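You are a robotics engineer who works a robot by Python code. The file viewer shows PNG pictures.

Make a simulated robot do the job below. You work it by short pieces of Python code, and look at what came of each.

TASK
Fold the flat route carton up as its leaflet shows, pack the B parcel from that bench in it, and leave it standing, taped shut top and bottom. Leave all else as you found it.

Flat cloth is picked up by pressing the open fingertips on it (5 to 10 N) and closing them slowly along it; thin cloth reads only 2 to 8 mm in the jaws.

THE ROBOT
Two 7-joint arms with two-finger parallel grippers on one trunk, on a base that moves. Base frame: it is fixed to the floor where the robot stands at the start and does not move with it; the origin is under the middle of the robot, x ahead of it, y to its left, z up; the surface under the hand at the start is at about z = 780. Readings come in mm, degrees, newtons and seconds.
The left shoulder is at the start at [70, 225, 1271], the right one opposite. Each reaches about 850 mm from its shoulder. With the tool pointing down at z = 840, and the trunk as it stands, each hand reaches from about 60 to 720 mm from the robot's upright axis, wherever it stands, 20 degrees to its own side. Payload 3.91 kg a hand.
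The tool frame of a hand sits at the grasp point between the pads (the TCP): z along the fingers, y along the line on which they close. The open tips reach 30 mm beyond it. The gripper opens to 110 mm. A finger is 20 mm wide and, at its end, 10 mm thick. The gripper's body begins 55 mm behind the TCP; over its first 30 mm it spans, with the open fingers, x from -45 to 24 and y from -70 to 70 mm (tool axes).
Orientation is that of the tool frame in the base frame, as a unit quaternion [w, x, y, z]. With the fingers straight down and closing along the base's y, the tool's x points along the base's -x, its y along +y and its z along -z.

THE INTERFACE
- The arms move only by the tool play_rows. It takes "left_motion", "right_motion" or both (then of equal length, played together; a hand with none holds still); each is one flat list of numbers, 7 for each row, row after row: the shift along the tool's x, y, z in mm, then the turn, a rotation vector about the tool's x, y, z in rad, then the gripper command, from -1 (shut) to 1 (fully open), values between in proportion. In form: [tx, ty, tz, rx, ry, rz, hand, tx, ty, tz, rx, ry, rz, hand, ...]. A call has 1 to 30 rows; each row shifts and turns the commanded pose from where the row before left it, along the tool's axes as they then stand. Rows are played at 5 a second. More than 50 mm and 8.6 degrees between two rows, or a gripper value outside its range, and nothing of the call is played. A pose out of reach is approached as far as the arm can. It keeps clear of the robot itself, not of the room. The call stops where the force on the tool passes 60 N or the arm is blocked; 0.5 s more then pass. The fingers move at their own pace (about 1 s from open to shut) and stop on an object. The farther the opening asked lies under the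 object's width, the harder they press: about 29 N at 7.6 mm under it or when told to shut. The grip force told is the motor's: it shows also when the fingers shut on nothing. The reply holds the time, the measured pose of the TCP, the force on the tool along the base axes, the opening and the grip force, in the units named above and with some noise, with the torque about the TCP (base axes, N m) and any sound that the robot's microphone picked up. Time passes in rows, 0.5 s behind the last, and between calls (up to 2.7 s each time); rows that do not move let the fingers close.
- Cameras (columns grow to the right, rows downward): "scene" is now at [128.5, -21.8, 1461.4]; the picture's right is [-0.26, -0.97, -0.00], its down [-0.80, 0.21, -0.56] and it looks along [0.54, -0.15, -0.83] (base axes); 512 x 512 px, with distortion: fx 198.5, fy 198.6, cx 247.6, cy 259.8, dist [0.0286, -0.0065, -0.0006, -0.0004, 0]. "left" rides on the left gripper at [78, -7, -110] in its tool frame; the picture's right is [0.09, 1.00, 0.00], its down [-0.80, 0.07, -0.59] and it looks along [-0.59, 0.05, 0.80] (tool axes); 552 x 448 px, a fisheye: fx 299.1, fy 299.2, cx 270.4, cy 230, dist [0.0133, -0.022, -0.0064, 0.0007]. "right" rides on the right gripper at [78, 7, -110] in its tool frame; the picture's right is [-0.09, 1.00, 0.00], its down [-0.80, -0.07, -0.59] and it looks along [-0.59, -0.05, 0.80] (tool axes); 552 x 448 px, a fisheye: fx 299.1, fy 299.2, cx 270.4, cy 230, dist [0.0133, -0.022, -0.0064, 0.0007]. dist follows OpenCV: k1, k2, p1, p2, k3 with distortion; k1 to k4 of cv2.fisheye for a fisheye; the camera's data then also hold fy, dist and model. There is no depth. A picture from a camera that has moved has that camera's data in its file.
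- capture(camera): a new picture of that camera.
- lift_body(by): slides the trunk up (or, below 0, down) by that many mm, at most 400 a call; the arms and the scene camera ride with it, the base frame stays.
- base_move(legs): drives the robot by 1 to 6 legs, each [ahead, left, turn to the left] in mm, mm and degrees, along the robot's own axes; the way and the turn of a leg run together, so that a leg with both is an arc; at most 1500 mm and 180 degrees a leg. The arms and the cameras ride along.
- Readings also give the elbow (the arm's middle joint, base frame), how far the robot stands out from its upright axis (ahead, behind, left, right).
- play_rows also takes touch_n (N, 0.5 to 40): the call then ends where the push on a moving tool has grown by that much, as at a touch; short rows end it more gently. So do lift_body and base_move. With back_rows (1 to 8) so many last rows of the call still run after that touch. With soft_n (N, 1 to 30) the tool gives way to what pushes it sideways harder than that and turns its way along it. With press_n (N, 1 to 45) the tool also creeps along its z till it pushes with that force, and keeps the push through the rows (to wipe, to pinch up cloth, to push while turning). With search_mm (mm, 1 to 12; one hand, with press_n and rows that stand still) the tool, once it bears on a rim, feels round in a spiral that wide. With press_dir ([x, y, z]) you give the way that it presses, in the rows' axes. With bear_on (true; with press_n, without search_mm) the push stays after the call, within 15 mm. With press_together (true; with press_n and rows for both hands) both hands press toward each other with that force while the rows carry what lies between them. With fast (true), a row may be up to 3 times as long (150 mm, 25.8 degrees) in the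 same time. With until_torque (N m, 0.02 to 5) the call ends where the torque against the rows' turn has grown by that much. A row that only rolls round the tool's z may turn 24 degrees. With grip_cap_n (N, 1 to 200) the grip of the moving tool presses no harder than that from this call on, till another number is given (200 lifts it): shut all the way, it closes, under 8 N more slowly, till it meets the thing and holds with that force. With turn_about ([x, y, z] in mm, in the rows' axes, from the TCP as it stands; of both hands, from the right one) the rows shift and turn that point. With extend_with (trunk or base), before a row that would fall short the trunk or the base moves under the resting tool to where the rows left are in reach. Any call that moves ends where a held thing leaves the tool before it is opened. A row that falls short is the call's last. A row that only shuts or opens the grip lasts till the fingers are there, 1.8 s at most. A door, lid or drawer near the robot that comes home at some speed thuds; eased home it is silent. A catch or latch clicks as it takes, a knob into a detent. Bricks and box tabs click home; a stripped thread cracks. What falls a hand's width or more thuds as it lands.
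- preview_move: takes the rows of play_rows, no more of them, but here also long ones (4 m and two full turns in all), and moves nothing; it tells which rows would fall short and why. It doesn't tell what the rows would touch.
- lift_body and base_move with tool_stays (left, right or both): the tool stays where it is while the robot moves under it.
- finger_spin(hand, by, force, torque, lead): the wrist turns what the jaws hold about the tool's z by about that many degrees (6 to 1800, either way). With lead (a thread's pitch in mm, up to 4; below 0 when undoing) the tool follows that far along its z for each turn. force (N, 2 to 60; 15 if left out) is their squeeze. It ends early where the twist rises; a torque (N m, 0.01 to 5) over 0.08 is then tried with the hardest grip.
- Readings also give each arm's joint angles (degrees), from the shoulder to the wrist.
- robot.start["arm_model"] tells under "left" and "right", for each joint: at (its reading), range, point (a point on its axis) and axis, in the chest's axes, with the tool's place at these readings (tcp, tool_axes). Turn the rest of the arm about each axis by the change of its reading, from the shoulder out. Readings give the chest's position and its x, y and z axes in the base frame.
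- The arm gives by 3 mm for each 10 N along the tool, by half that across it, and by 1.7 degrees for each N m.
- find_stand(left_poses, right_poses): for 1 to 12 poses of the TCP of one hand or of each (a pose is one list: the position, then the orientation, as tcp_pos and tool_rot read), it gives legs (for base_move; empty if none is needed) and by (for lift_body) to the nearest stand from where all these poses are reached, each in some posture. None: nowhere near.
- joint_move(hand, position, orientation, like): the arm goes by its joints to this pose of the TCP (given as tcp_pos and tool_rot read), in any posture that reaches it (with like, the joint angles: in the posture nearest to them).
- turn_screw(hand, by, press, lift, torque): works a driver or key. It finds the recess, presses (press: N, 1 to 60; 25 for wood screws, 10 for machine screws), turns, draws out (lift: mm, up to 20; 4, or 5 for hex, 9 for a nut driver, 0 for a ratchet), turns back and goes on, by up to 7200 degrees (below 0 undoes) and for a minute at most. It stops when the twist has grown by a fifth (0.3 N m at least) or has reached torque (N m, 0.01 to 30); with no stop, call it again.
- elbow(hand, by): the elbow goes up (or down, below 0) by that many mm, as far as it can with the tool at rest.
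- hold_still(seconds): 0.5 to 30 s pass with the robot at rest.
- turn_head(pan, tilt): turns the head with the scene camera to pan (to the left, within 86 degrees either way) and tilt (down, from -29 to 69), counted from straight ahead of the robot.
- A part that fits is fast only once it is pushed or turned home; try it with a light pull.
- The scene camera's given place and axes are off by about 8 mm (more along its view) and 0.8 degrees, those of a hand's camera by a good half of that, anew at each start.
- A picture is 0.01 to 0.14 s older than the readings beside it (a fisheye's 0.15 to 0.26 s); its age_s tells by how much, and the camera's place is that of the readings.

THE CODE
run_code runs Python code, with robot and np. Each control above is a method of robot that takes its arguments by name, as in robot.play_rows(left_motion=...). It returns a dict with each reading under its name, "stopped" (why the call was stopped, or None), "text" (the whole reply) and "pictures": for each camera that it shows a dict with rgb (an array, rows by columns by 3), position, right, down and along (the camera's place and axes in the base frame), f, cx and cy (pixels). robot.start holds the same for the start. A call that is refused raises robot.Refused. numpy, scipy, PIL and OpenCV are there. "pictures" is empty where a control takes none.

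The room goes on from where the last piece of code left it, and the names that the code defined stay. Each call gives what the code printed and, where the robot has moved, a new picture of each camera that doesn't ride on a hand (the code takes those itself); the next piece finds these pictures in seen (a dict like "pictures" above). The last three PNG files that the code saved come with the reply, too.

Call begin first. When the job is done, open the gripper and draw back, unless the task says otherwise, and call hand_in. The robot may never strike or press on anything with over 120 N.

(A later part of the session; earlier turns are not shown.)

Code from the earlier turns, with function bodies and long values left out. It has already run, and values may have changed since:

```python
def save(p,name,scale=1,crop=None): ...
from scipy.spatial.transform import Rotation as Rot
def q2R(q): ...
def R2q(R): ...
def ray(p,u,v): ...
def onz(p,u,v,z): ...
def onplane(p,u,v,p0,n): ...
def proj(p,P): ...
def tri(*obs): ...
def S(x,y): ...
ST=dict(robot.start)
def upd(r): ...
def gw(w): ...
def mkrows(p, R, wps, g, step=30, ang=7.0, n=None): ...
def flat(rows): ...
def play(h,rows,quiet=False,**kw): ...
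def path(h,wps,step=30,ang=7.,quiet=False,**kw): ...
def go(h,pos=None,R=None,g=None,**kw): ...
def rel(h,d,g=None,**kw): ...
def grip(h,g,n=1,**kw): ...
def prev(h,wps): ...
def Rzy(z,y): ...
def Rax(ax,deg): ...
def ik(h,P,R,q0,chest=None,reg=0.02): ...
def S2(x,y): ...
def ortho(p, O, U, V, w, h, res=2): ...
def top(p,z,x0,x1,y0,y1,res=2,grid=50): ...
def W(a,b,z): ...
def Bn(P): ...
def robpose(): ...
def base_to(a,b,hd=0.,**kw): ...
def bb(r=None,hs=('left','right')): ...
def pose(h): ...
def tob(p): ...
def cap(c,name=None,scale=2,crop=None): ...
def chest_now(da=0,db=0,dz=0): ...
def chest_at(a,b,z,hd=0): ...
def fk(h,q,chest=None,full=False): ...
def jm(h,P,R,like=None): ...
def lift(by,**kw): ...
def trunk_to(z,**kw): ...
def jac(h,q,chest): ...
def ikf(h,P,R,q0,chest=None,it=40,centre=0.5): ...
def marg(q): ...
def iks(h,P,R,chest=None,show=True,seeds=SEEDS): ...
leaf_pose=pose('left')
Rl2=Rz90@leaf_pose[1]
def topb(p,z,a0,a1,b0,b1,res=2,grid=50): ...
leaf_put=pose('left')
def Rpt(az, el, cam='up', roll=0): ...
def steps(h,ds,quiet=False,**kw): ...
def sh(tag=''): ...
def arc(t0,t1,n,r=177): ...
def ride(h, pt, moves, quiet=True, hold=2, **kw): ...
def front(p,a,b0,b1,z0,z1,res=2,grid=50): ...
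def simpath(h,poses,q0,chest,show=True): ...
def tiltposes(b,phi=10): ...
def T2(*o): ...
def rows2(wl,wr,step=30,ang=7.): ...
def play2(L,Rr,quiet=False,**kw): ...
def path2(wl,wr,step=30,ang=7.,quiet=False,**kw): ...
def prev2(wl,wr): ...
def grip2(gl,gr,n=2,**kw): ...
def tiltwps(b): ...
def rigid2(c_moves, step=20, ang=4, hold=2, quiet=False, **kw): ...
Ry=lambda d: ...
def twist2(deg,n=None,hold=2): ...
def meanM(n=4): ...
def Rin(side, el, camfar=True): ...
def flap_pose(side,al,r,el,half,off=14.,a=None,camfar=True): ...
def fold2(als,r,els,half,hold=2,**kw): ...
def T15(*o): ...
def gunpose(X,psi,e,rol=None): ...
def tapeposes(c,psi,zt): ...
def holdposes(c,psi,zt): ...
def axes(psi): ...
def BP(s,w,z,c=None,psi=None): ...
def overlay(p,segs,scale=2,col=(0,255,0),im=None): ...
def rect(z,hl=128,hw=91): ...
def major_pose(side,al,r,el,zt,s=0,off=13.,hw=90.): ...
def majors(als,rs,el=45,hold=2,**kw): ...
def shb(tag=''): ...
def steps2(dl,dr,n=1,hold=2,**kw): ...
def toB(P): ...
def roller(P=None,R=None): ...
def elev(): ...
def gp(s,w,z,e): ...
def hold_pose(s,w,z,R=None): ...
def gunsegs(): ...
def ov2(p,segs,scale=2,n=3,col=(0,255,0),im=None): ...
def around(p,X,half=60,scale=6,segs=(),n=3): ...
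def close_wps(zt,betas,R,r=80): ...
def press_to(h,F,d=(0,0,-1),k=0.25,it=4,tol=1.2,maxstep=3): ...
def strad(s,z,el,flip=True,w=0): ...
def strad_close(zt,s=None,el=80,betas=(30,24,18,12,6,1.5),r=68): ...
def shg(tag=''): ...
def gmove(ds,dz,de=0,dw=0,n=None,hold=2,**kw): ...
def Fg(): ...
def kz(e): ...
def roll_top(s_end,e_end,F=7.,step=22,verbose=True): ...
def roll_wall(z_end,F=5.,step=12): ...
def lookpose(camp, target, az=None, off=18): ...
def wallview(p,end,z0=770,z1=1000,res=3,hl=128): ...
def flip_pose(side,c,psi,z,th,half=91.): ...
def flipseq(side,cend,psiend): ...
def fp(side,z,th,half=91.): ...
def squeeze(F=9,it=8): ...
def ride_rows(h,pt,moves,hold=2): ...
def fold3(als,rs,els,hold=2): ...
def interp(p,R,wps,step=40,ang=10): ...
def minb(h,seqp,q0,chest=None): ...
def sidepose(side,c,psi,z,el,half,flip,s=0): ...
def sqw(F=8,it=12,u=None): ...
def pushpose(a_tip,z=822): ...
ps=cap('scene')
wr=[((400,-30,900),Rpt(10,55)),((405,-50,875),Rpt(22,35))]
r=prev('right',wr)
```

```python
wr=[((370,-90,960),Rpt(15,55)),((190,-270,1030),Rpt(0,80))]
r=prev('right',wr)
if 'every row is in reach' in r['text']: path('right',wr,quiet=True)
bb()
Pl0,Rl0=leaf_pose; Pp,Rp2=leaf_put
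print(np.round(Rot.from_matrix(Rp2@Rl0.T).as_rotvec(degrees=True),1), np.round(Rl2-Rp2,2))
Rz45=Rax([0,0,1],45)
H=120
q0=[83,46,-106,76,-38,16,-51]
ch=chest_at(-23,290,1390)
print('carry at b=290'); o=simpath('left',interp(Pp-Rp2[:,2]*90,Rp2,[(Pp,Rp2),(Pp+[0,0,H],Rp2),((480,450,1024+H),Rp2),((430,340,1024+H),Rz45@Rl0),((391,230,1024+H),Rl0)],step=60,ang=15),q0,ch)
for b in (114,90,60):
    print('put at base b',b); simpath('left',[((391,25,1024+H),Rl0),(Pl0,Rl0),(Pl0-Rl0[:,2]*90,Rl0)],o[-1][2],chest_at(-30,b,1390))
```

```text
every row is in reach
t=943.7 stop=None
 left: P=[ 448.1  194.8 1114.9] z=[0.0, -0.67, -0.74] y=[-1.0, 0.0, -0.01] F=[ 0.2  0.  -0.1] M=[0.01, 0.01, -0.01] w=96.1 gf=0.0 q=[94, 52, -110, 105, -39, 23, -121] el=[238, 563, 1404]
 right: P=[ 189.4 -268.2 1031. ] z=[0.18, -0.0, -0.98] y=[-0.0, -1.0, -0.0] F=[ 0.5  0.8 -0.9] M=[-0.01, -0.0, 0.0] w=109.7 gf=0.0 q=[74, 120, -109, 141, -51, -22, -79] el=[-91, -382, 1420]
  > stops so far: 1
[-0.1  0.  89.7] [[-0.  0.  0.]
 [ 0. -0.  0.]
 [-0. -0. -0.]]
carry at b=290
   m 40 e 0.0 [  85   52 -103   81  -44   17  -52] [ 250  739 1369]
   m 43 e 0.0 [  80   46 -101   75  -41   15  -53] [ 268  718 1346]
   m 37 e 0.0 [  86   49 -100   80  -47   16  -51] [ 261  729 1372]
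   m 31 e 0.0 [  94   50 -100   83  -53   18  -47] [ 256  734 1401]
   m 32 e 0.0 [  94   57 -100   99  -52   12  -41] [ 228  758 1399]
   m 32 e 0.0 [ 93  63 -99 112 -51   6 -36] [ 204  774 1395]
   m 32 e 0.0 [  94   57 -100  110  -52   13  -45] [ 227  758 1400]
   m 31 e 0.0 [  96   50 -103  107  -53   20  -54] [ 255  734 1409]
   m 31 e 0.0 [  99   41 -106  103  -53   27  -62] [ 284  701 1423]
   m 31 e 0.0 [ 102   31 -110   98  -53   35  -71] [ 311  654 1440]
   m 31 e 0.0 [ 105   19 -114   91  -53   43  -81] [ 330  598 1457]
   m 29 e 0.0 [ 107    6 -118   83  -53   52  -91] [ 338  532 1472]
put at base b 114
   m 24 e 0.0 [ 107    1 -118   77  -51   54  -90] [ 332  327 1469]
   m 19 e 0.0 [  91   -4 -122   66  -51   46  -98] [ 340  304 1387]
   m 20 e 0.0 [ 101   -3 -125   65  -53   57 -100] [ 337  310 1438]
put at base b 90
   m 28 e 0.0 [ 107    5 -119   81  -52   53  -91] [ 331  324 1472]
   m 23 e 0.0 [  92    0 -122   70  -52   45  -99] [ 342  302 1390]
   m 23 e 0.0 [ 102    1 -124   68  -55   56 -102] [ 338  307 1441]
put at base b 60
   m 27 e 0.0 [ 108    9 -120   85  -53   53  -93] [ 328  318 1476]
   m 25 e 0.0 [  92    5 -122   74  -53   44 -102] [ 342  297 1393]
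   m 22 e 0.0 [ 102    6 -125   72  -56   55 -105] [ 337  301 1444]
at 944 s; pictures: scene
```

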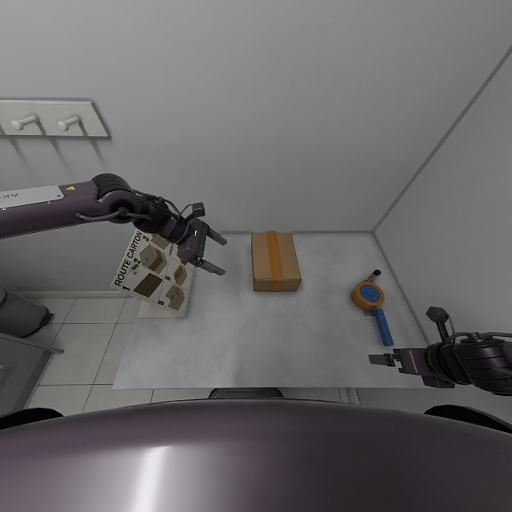

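```python
go('left',(440,200,1170),None,gw(50),quiet=True)
base_to(-23,290); 
if abs(ST['chest position'][2]-1390)>8: trunk_to(1390)
wl=[(Pp-Rp2[:,2]*100+[0,0,40],Rp2,gw(50)),(Pp-Rp2[:,2]*75,Rp2,gw(50))]
r=prev('left',wl)
if 'every row is in reach' in r['text']:
    path('left',wl,step=20,quiet=True); bb()
    pl=cap('left'); save(overlay(pl,[(Pp-Rp2[:,0]*60,Pp+Rp2[:,0]*60),(Pp-Rp2[:,2]*20,Pp+Rp2[:,2]*60)]),'l.png')
```

```text
base None [-22.9 284.2   0.1]
every row is in reach
t=951.3 stop=None
 left: P=[ 570.8  526.7 1086.4] z=[0.26, -0.49, -0.83] y=[-0.01, -0.86, 0.51] F=[-0.5  0.4 -0.2] M=[-0.02, -0.0, -0.03] w=50.2 gf=0.1 q=[86, 56, -100, 84, -47, 17, -54] el=[228, 748, 1382]
 right: P=[ 198.8  -93.6 1029.9] z=[0.18, -0.0, -0.98] y=[-0.0, -1.0, 0.0] F=[0.1 0.3 0.6] M=[-0.01, -0.01, 0.01] w=109.7 gf=0.1 q=[74, 120, -110, 140, -50, -22, -79] el=[-79, -210, 1426]
  > stops so far: 1
at 951 s; pictures: scene, l.png
```

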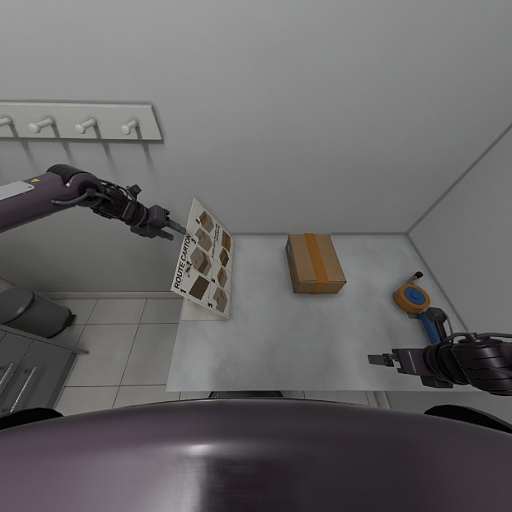

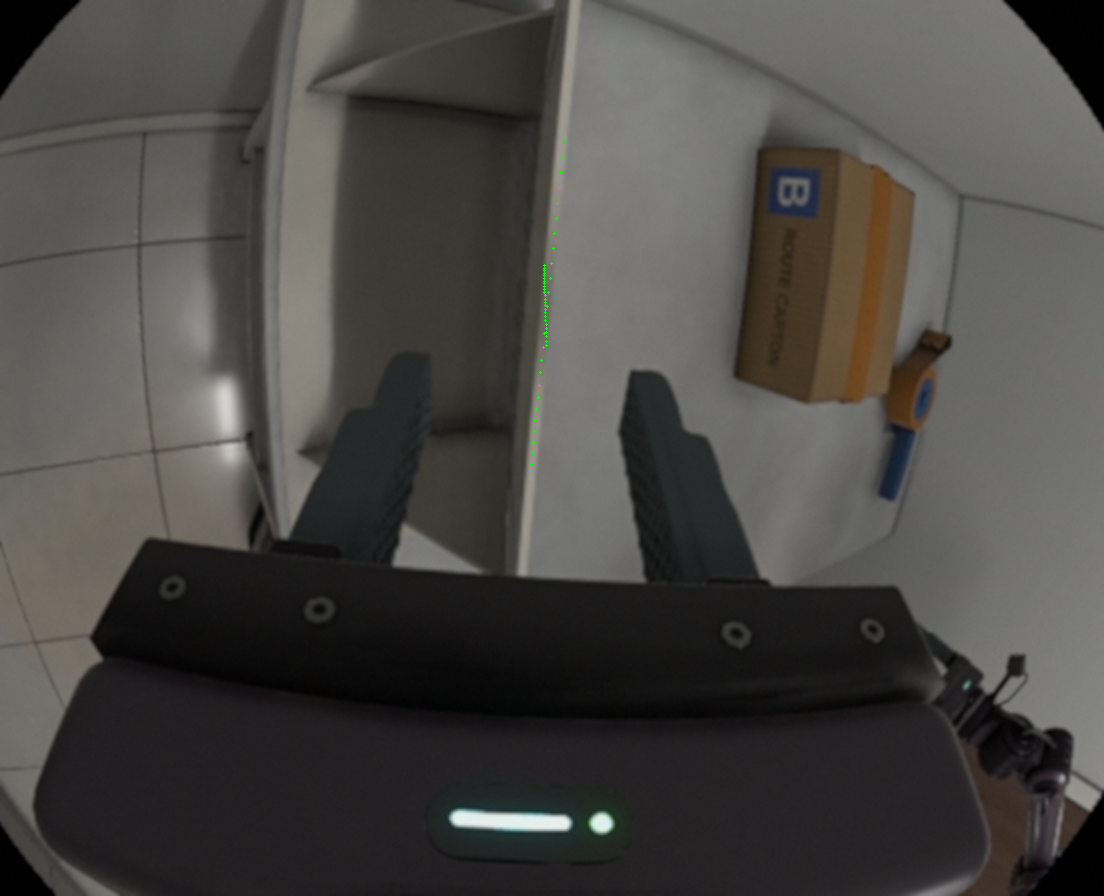

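```python
go('left',Pp,Rp2,step=6,touch_n=4,quiet=True); bb(hs=('left',))
if not ST['stopped']:
    grip('left',-1,4,quiet=True); bb(hs=('left',))
    rel('left',[0,0,25],step=5,quiet=True); upd(robot.hold_still(seconds=0.6)); bb(hs=('left',))
    pl=cap('left','l.png',2)
```

```text
t=954.7 stop=None
 left: P=[ 587.   488.1 1023.4] z=[0.26, -0.48, -0.84] y=[-0.01, -0.87, 0.5] F=[-0.1 -0.6  0.3] M=[-0.03, -0.02, -0.03] w=50.2 gf=0.1 q=[81, 47, -103, 76, -40, 16, -53] el=[265, 716, 1355]
  > stops so far: 1
t=956.6 stop=None
 left: P=[ 588.   488.2 1025.3] z=[0.26, -0.48, -0.84] y=[-0.01, -0.87, 0.5] F=[0.1 0.7 1. ] M=[-0.11, -0.02, -0.08] w=3.1 gf=28.6 q=[81, 47, -103, 76, -40, 16, -53] el=[265, 716, 1355]
  > left_mean force: [-0.03, -0.04, 0.03]
  > right_mean force: [-0.14, -0.04, -0.12]
  > stops so far: 1
t=958.6 stop=None
 left: P=[ 588.2  487.9 1050.2] z=[0.26, -0.48, -0.84] y=[-0.01, -0.87, 0.49] F=[ 0.1  0.4 -2.2] M=[0.14, -0.01, 0.01] w=3.1 gf=29.1 q=[83, 48, -102, 78, -43, 15, -52] el=[260, 722, 1366]
  > left_mean force: [0.16, -0.06, -2.69]
  > right_mean force: [0.23, -0.15, 0.07]
  > stops so far: 1
at 959 s; pictures: scene, l.png
```

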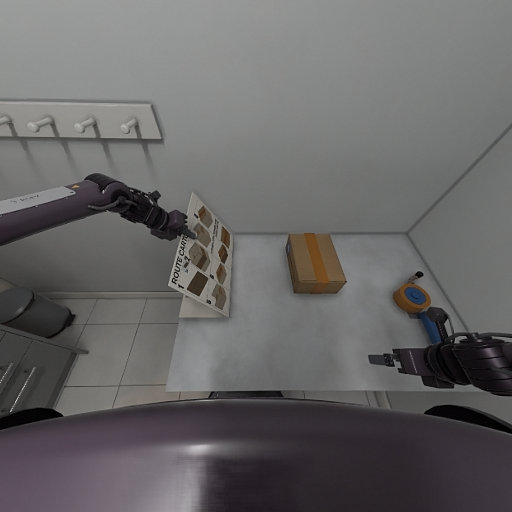

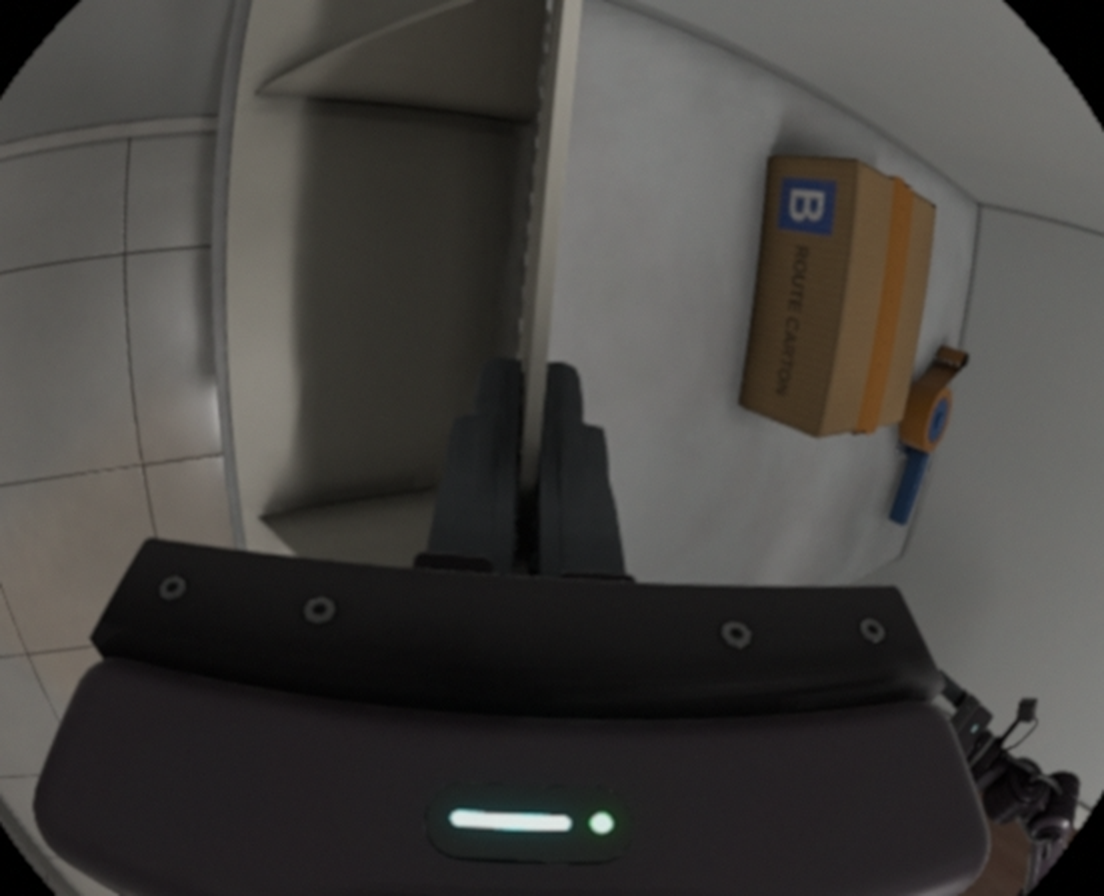

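```python
H=115
wl=[(Pp+[0,0,H],Rp2),((480,460,1024+H),Rp2),((430,400,1024+H),Rz45@Rl0),((391,350,1024+H),Rl0),((391,215,1024+H),Rl0)]
r=prev('left',wl)
if 'every row is in reach' in r['text']:
    path('left',wl,step=14,ang=3.5,quiet=True); upd(robot.hold_still(seconds=0.5)); bb(hs=('left',))
    pl=cap('left','l.png',1.5)
```

```text
every row is in reach
t=971.3 stop=None
 left: P=[ 389.3  213.9 1138.5] z=[-0.48, -0.27, -0.84] y=[-0.87, 0.0, 0.49] F=[ 0.1  0.1 -3. ] M=[-0.02, -0.17, -0.01] w=3.1 gf=29.0 q=[98, 8, -105, 80, -68, 42, -100] el=[347, 534, 1429]
  > left_mean force: [0.09, -0.06, -2.57]
  > right_mean force: [-0.15, -0.07, 0.28]
  > stops so far: 1
at 971 s; pictures: scene, l.png
```

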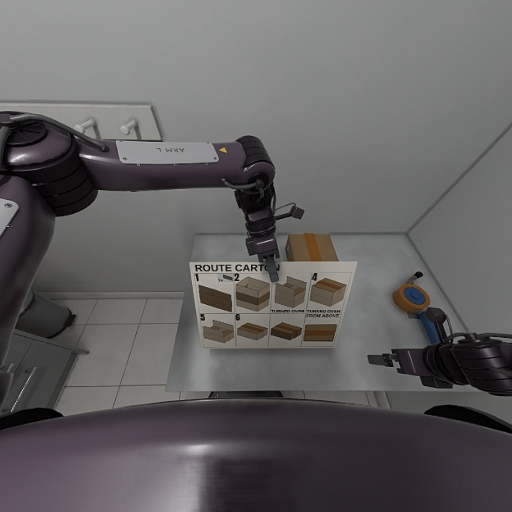

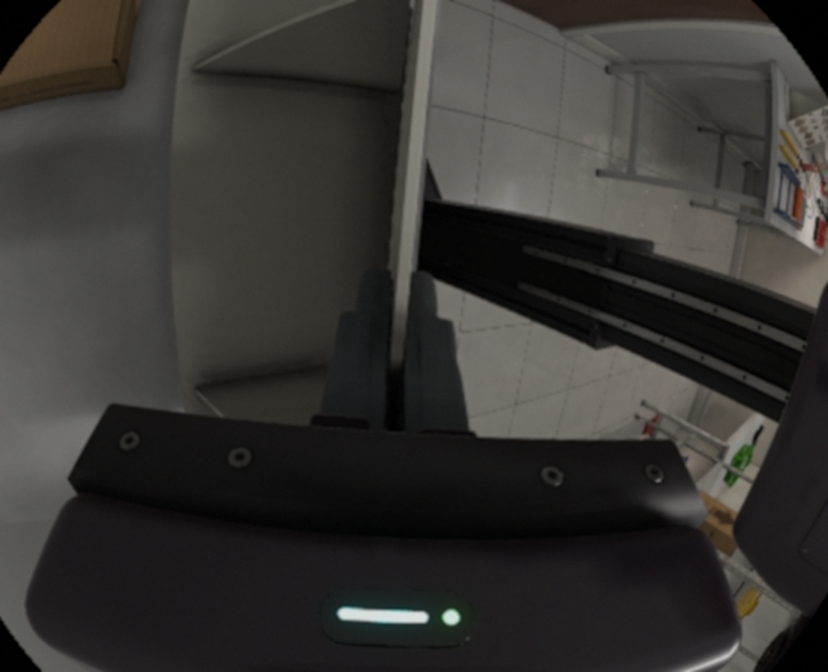

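```python
base_to(-27,98); bb()
go('left',Pl0+[0,0,25],Rl0,step=10,quiet=True,touch_n=5); bb(hs=('left',))
if not ST['stopped']:
    go('left',Pl0+[0,0,-8],Rl0,step=2,touch_n=3,quiet=True); upd(robot.hold_still(seconds=0.8)); bb(hs=('left',))
```

```text
base None [-24.5  98.6  -0.3]
t=973.6 stop=None
 left: P=[ 385.1   23.6 1138.3] z=[-0.48, -0.26, -0.84] y=[-0.87, 0.0, 0.49] F=[ 0.1 -0.3 -2.3] M=[0.03, -0.15, 0.02] w=3.1 gf=29.1 q=[98, 8, -105, 80, -68, 42, -100] el=[344, 339, 1431]
 right: P=[ 194.9 -286.3 1030. ] z=[0.17, -0.0, -0.99] y=[-0.01, -1.0, -0.0] F=[-0.5 -0.3  0.1] M=[0.01, -0.01, 0.0] w=109.7 gf=0.0 q=[75, 120, -111, 141, -51, -22, -80] el=[-87, -398, 1423]
  > stops so far: 1
t=978.2 stop=None
 left: P=[ 392.9   26.8 1050.5] z=[-0.48, -0.26, -0.84] y=[-0.87, 0.0, 0.5] F=[ 0.   0.  -2.6] M=[-0.0, -0.16, -0.01] w=3.1 gf=29.3 q=[90, 4, -112, 72, -63, 39, -104] el=[350, 321, 1386]
  > stops so far: 1
t=982.5 stop=None
 left: P=[ 390.2   26.  1024.3] z=[-0.48, -0.26, -0.84] y=[-0.87, -0.0, 0.5] F=[ 0.2 -1.1 -1.9] M=[0.15, -0.19, 0.0] w=3.1 gf=28.9 q=[87, 2, -114, 69, -61, 39, -105] el=[346, 314, 1370]
  > left_mean force: [0.07, 0.16, -1.57]
  > right_mean force: [-0.25, -0.14, 0.37]
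  > stops so far: 1
at 983 s; pictures: scene
```

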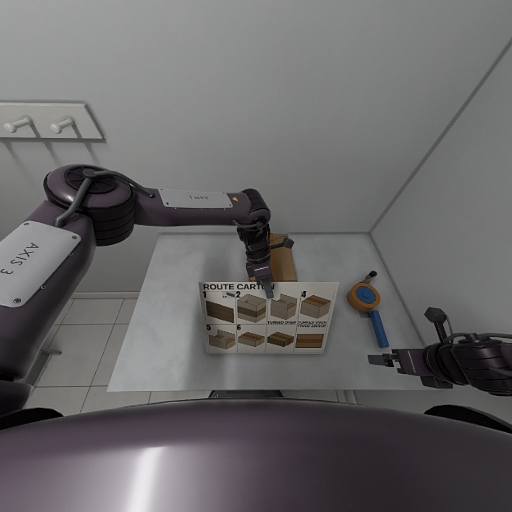

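```python
for i in range(4):
    f=Bn(ST['left_mean force'])[2]
    if f>-0.4: break
    steps('left',[[0,0,-0.8]],True); upd(robot.hold_still(seconds=0.6)); print(pose('left')[0],Bn(ST['left_mean force']))
grip('left',gw(20),2,quiet=True); grip('left',gw(50),3,quiet=True); bb(hs=('left',))
P,R=pose('left')
go('left',P-R[:,2]*90,R,step=10,quiet=True); bb(hs=('left',))
```

```text
[ 390.2   26.  1024.3] [ 0.1  0.3 -1.9]
[ 390.7   25.9 1024.3] [-0.1  0.5  2. ]
t=986.5 stop=None
 left: P=[ 391.4   26.3 1023.9] z=[-0.48, -0.27, -0.83] y=[-0.87, 0.01, 0.5] F=[-0.3  0.3  0.7] M=[-0.02, -0.0, -0.02] w=49.6 gf=0.0 q=[87, 2, -114, 69, -61, 39, -106] el=[343, 315, 1369]
  > left_mean force: [0.19, 0.1, -0.1]
  > right_mean force: [-0.04, 0.13, -0.04]
  > stops so far: 1
t=988.8 stop=None
 left: P=[ 433.4   49.8 1098.1] z=[-0.48, -0.27, -0.83] y=[-0.87, 0.01, 0.5] F=[-1.   0.5 -0.9] M=[-0.04, 0.01, -0.05] w=49.6 gf=0.1 q=[96, 3, -115, 66, -67, 49, -110] el=[348, 318, 1422]
  > stops so far: 1
at 989 s; pictures: scene
```

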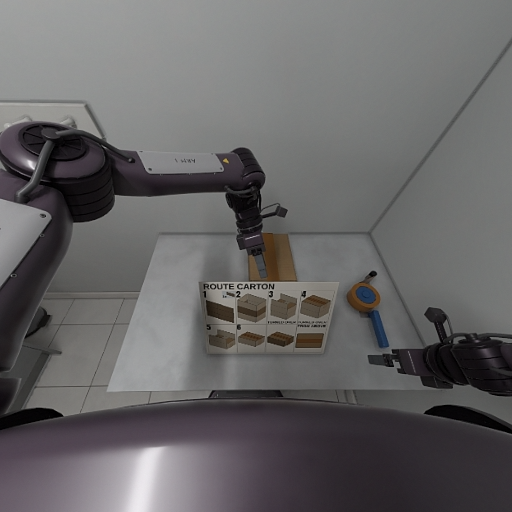

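```python
wl=[((440,150,1150),R),((300,420,1100),Rpt(-10,80),1)]
r=prev('left',wl); simpath('left',interp(*pose('left'),wl,step=80,ang=20),ST['left_joint angles'],None)
if 'every row is in reach' in r['text']: path('left',wl,quiet=True)
bb()
p0=tob(robot.start['pictures']['scene']); ps=cap('scene')
A=top(p0,780,130,850,-570,570,res=0.9,grid=100); B=top(ps,780,130,850,-570,570,res=0.9,grid=100)
save(np.concatenate([A,B],0),'t.png')
save(p0,'s0.png',2); save(ps,'s.png',2)
```

```text
every row is in reach
   m 24 e 0.0 [ 105   10 -123   75  -59   55 -107] [ 339  354 1461]
   m 20 e 0.0 [ 111   16 -127   80  -59   58 -110] [ 326  386 1488]
   m 23 e 0.0 [ 111   35 -121   98  -61   40  -95] [ 292  475 1477]
   m 21 e 0.0 [ 111   51 -119  112  -63   26  -82] [ 242  540 1459]
   m 16 e 0.0 [ 110   66 -117  123  -68   12  -73] [ 182  586 1435]
   m 10 e 0.0 [ 106   81 -113  132  -74    0  -65] [ 114  613 1407]
   m 7 e 0.0 [  93   94 -102  137  -76  -12  -58] [  46  620 1391]
t=992.5 stop=None
 left: P=[ 299.5  420.  1102.6] z=[0.17, -0.03, -0.98] y=[-0.17, -0.98, 0.0] F=[ 0.7  0.3 -0.3] M=[0.04, 0.03, 0.0] w=109.8 gf=0.1 q=[107, 95, -115, 138, -77, -12, -58] el=[45, 624, 1385]
 right: P=[ 194.5 -284.2 1032.1] z=[0.17, -0.0, -0.98] y=[-0.01, -1.0, 0.0] F=[-0.5 -1.2 -0.3] M=[-0.01, -0.01, -0.02] w=109.7 gf=0.0 q=[76, 119, -111, 140, -51, -22, -79] el=[-84, -402, 1421]
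  > stops so far: 1
at 992 s; pictures: scene, t.png, s0.png, s.png
```

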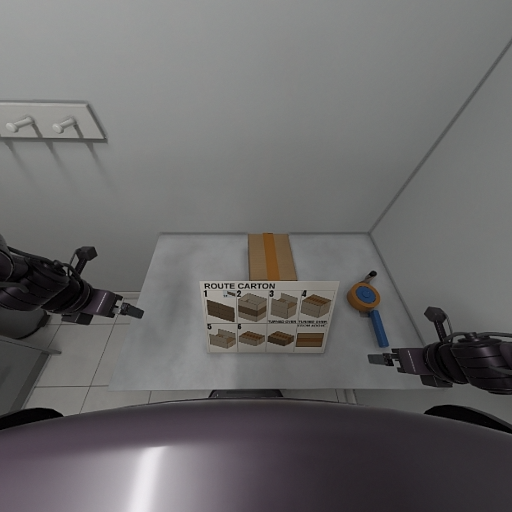

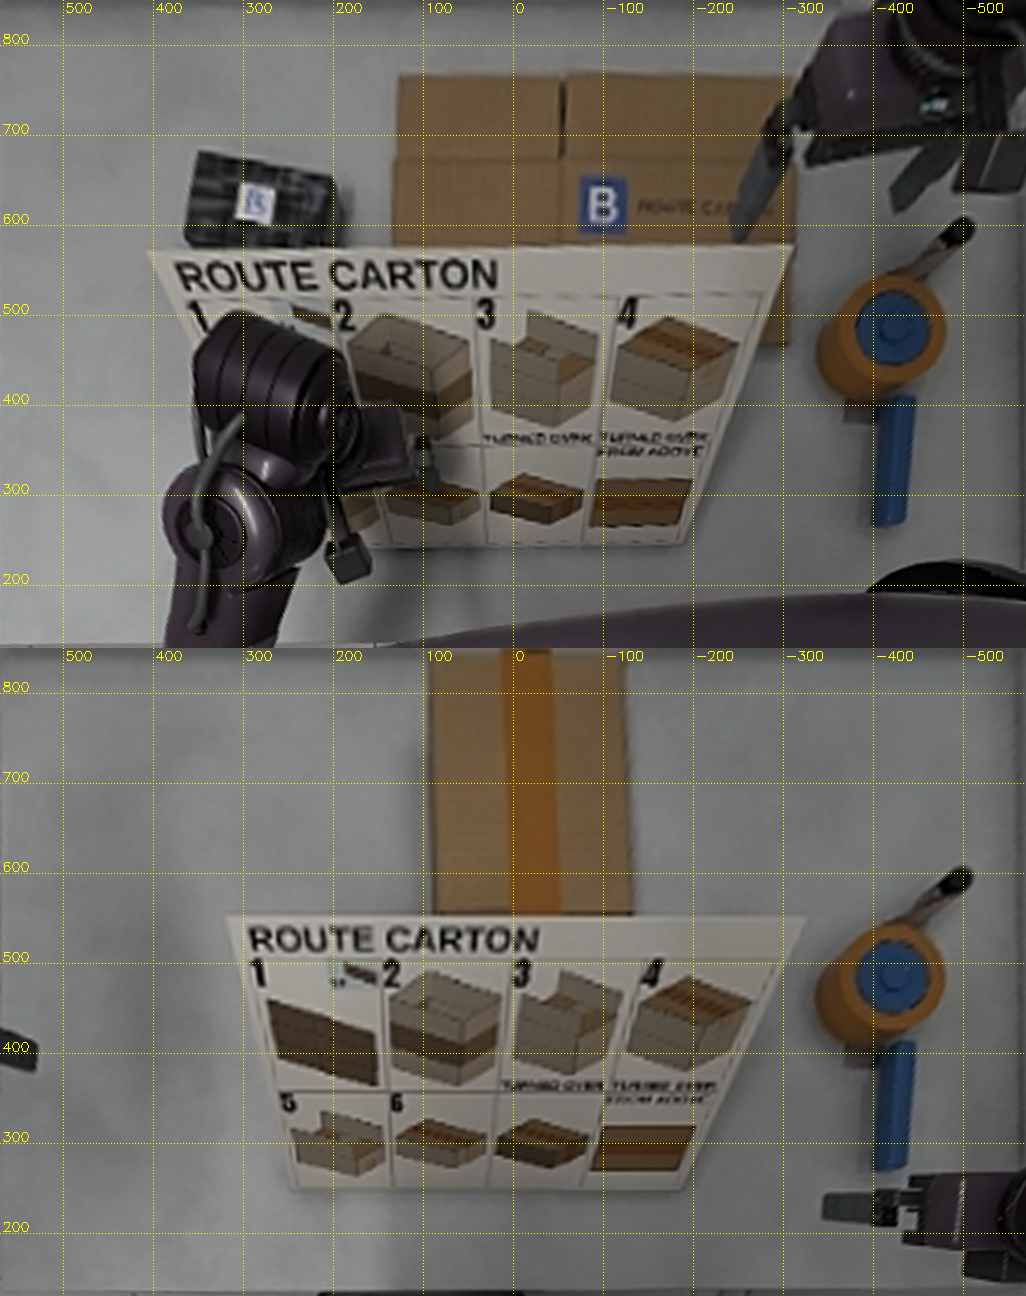

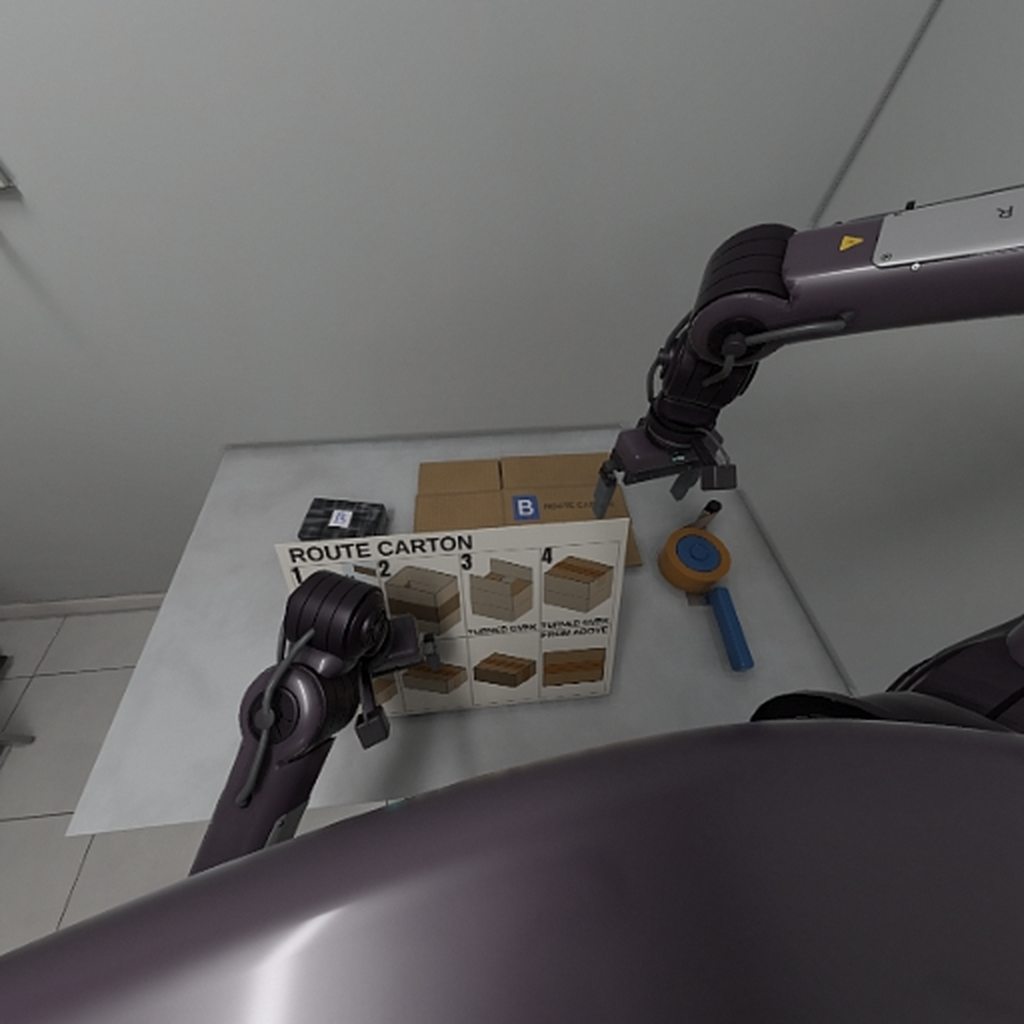

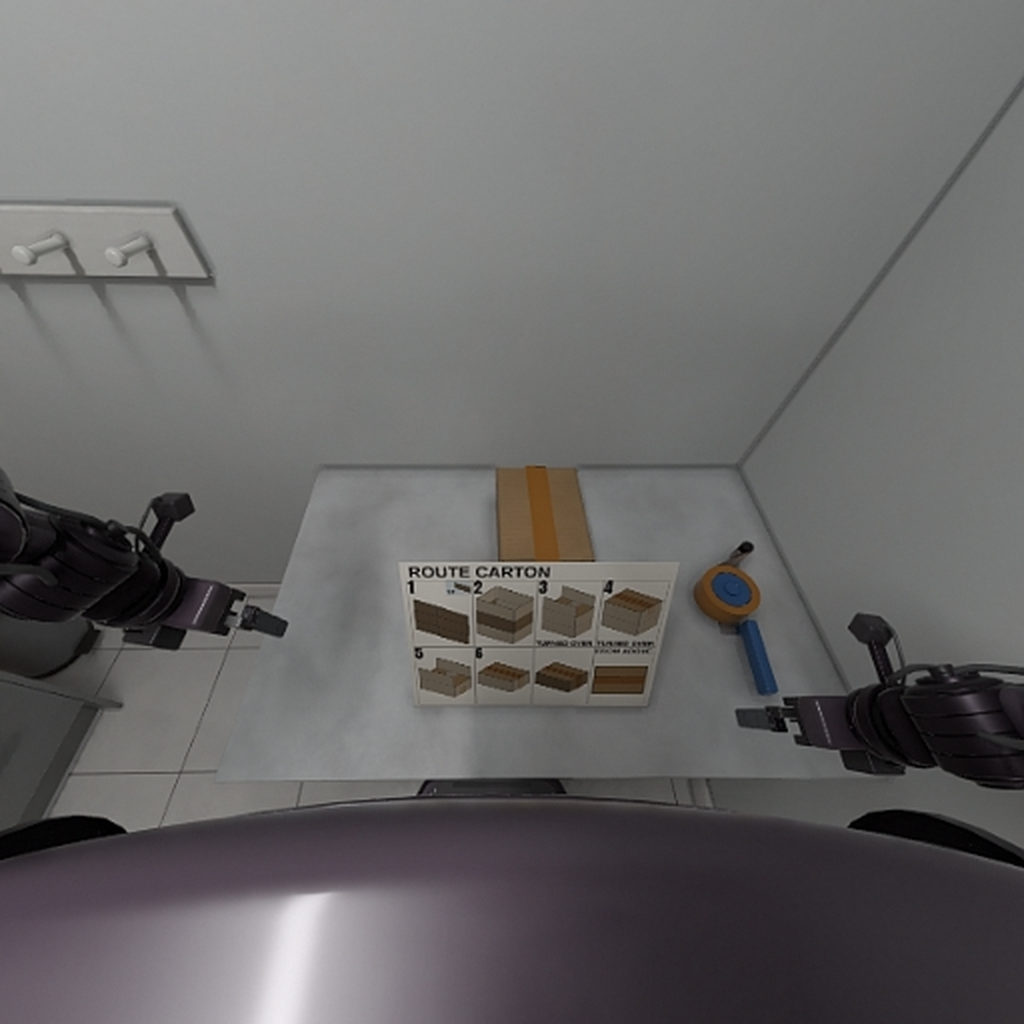

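```python
home=pose('left')
wl=[((520,380,1080),Rpt(-45,55)),((600,300,985),Rpt(-88,15))]
r=prev('left',wl); simpath('left',interp(*pose('left'),wl,step=80,ang=20),ST['left_joint angles'],None)
if 'every row is in reach' in r['text']:
    path('left',wl,quiet=True); upd(robot.hold_still(seconds=3)); pl=cap('left','l.png',2)
    path('left',[wl[0],((330,420,1090),Rpt(-10,75),1)],quiet=True)
bb()
```

```text
left hand would fall short: row 2 (row 2: the arm is stretched; short by 8.0 mm and 3.0 degrees; the last pose is in reach with the trunk moved by -150.0 mm; with extend_with the robot looks for a place from which the rows are in reach)
   m 17 e 0.0 [  96   87 -107  127  -63  -10  -75] [  80  622 1392]
   m 29 e 0.0 [  88   80 -102  115  -50   -4  -91] [ 117  616 1388]
   m 43 e 0.0 [  83   71  -99  100  -41    5 -107] [ 162  600 1377]
   m 49 e 0.0 [  74   63  -98   84  -28   26 -120] [ 191  583 1349]
   m 44 e 0.0 [  68   49 -101   60  -17   52 -128] [ 242  535 1310]
   m 0 e 14.3 [  57   15 -101    2    0   92 -125] [ 290  381 1230]
t=992.5 stop=None
 left: P=[ 299.5  420.  1102.6] z=[0.17, -0.03, -0.98] y=[-0.17, -0.98, 0.0] F=[ 0.7  0.3 -0.3] M=[0.04, 0.03, 0.0] w=109.8 gf=0.1 q=[107, 95, -115, 138, -77, -12, -58] el=[45, 624, 1385]
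 right: P=[ 194.5 -284.2 1032.1] z=[0.17, -0.0, -0.98] y=[-0.01, -1.0, 0.0] F=[-0.5 -1.2 -0.3] M=[-0.01, -0.01, -0.02] w=109.7 gf=0.0 q=[76, 119, -111, 140, -51, -22, -79] el=[-84, -402, 1421]
  > stops so far: 1
at 992 s; pictures: scene
```

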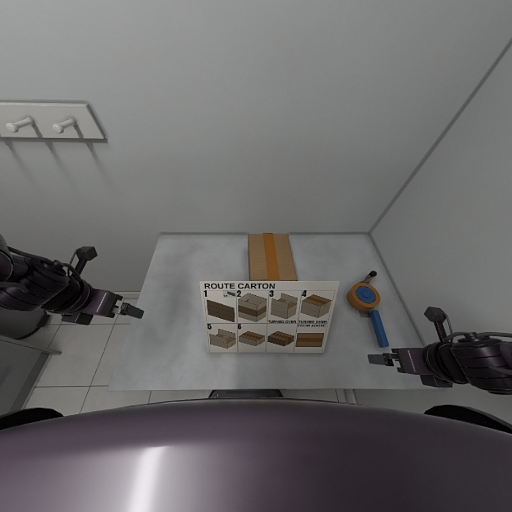

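```python
wl=[((520,390,1090),Rpt(-45,55)),((575,320,1020),Rpt(-82,25))]
r=prev('left',wl)
if 'every row is in reach' in r['text']:
    path('left',wl,quiet=True); upd(robot.hold_still(seconds=3)); pl=cap('left','l.png',2)
    path('left',[wl[0],((330,420,1090),Rpt(-10,75),1)],quiet=True)
bb()
```

```text
every row is in reach
t=1002.9 stop=None
 left: P=[ 330.1  418.4 1092.2] z=[0.26, -0.04, -0.97] y=[-0.18, -0.98, -0.0] F=[ 0.3 -0.   0. ] M=[0.01, -0.01, 0.01] w=109.8 gf=0.1 q=[100, 93, -109, 135, -71, -15, -61] el=[54, 620, 1382]
 right: P=[ 194.4 -284.7 1029.8] z=[0.17, -0.0, -0.98] y=[-0.01, -1.0, 0.0] F=[-0.4 -0.3  0.1] M=[0.01, -0.01, 0.0] w=109.7 gf=0.1 q=[75, 120, -109, 141, -53, -21, -78] el=[-87, -398, 1422]
  > stops so far: 1
at 1003 s; pictures: scene, l.png
```

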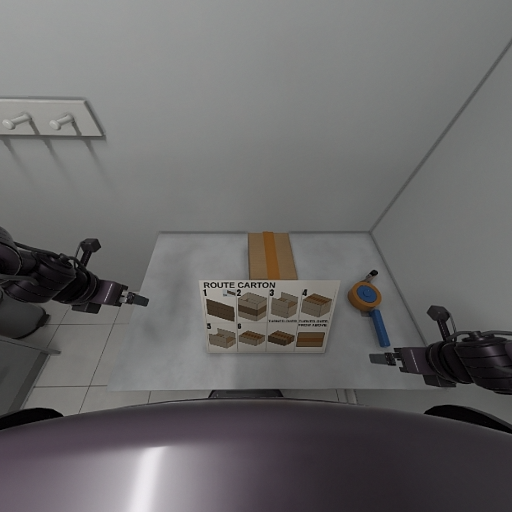

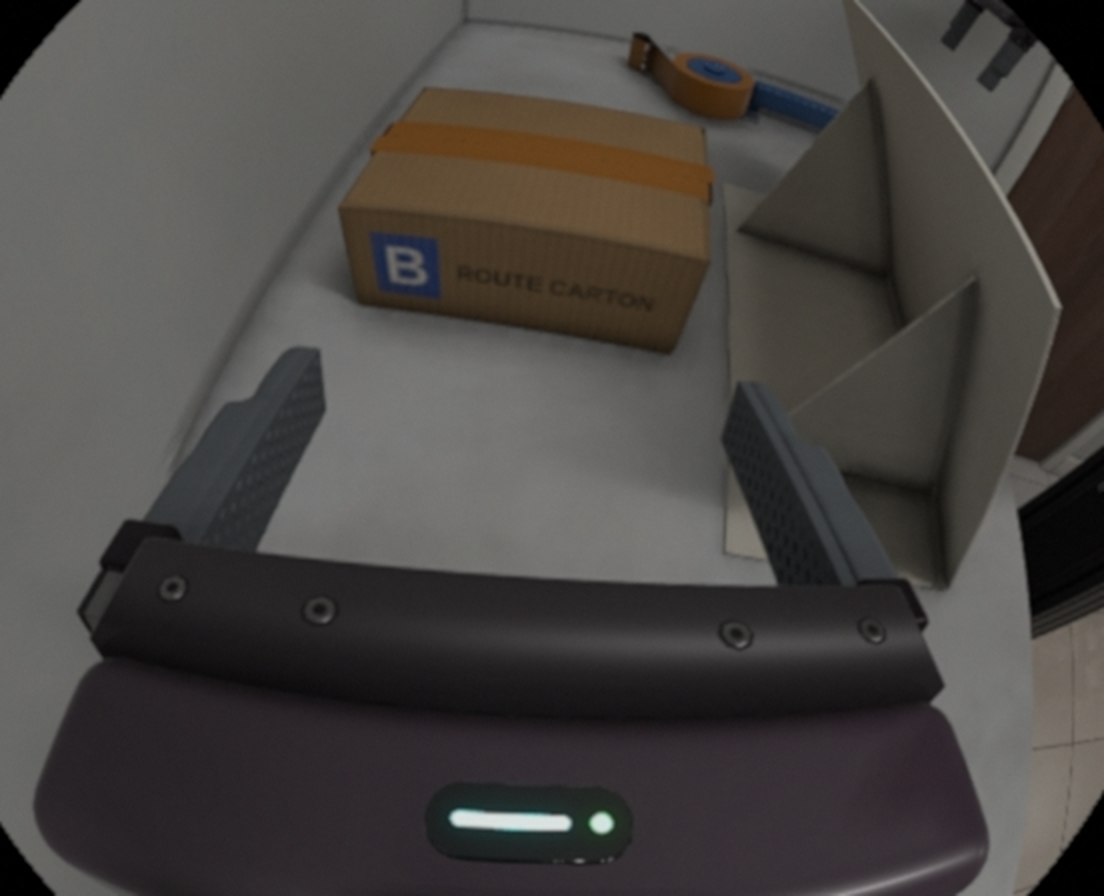

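Request:
hand_in()

```text
Handed in.
```

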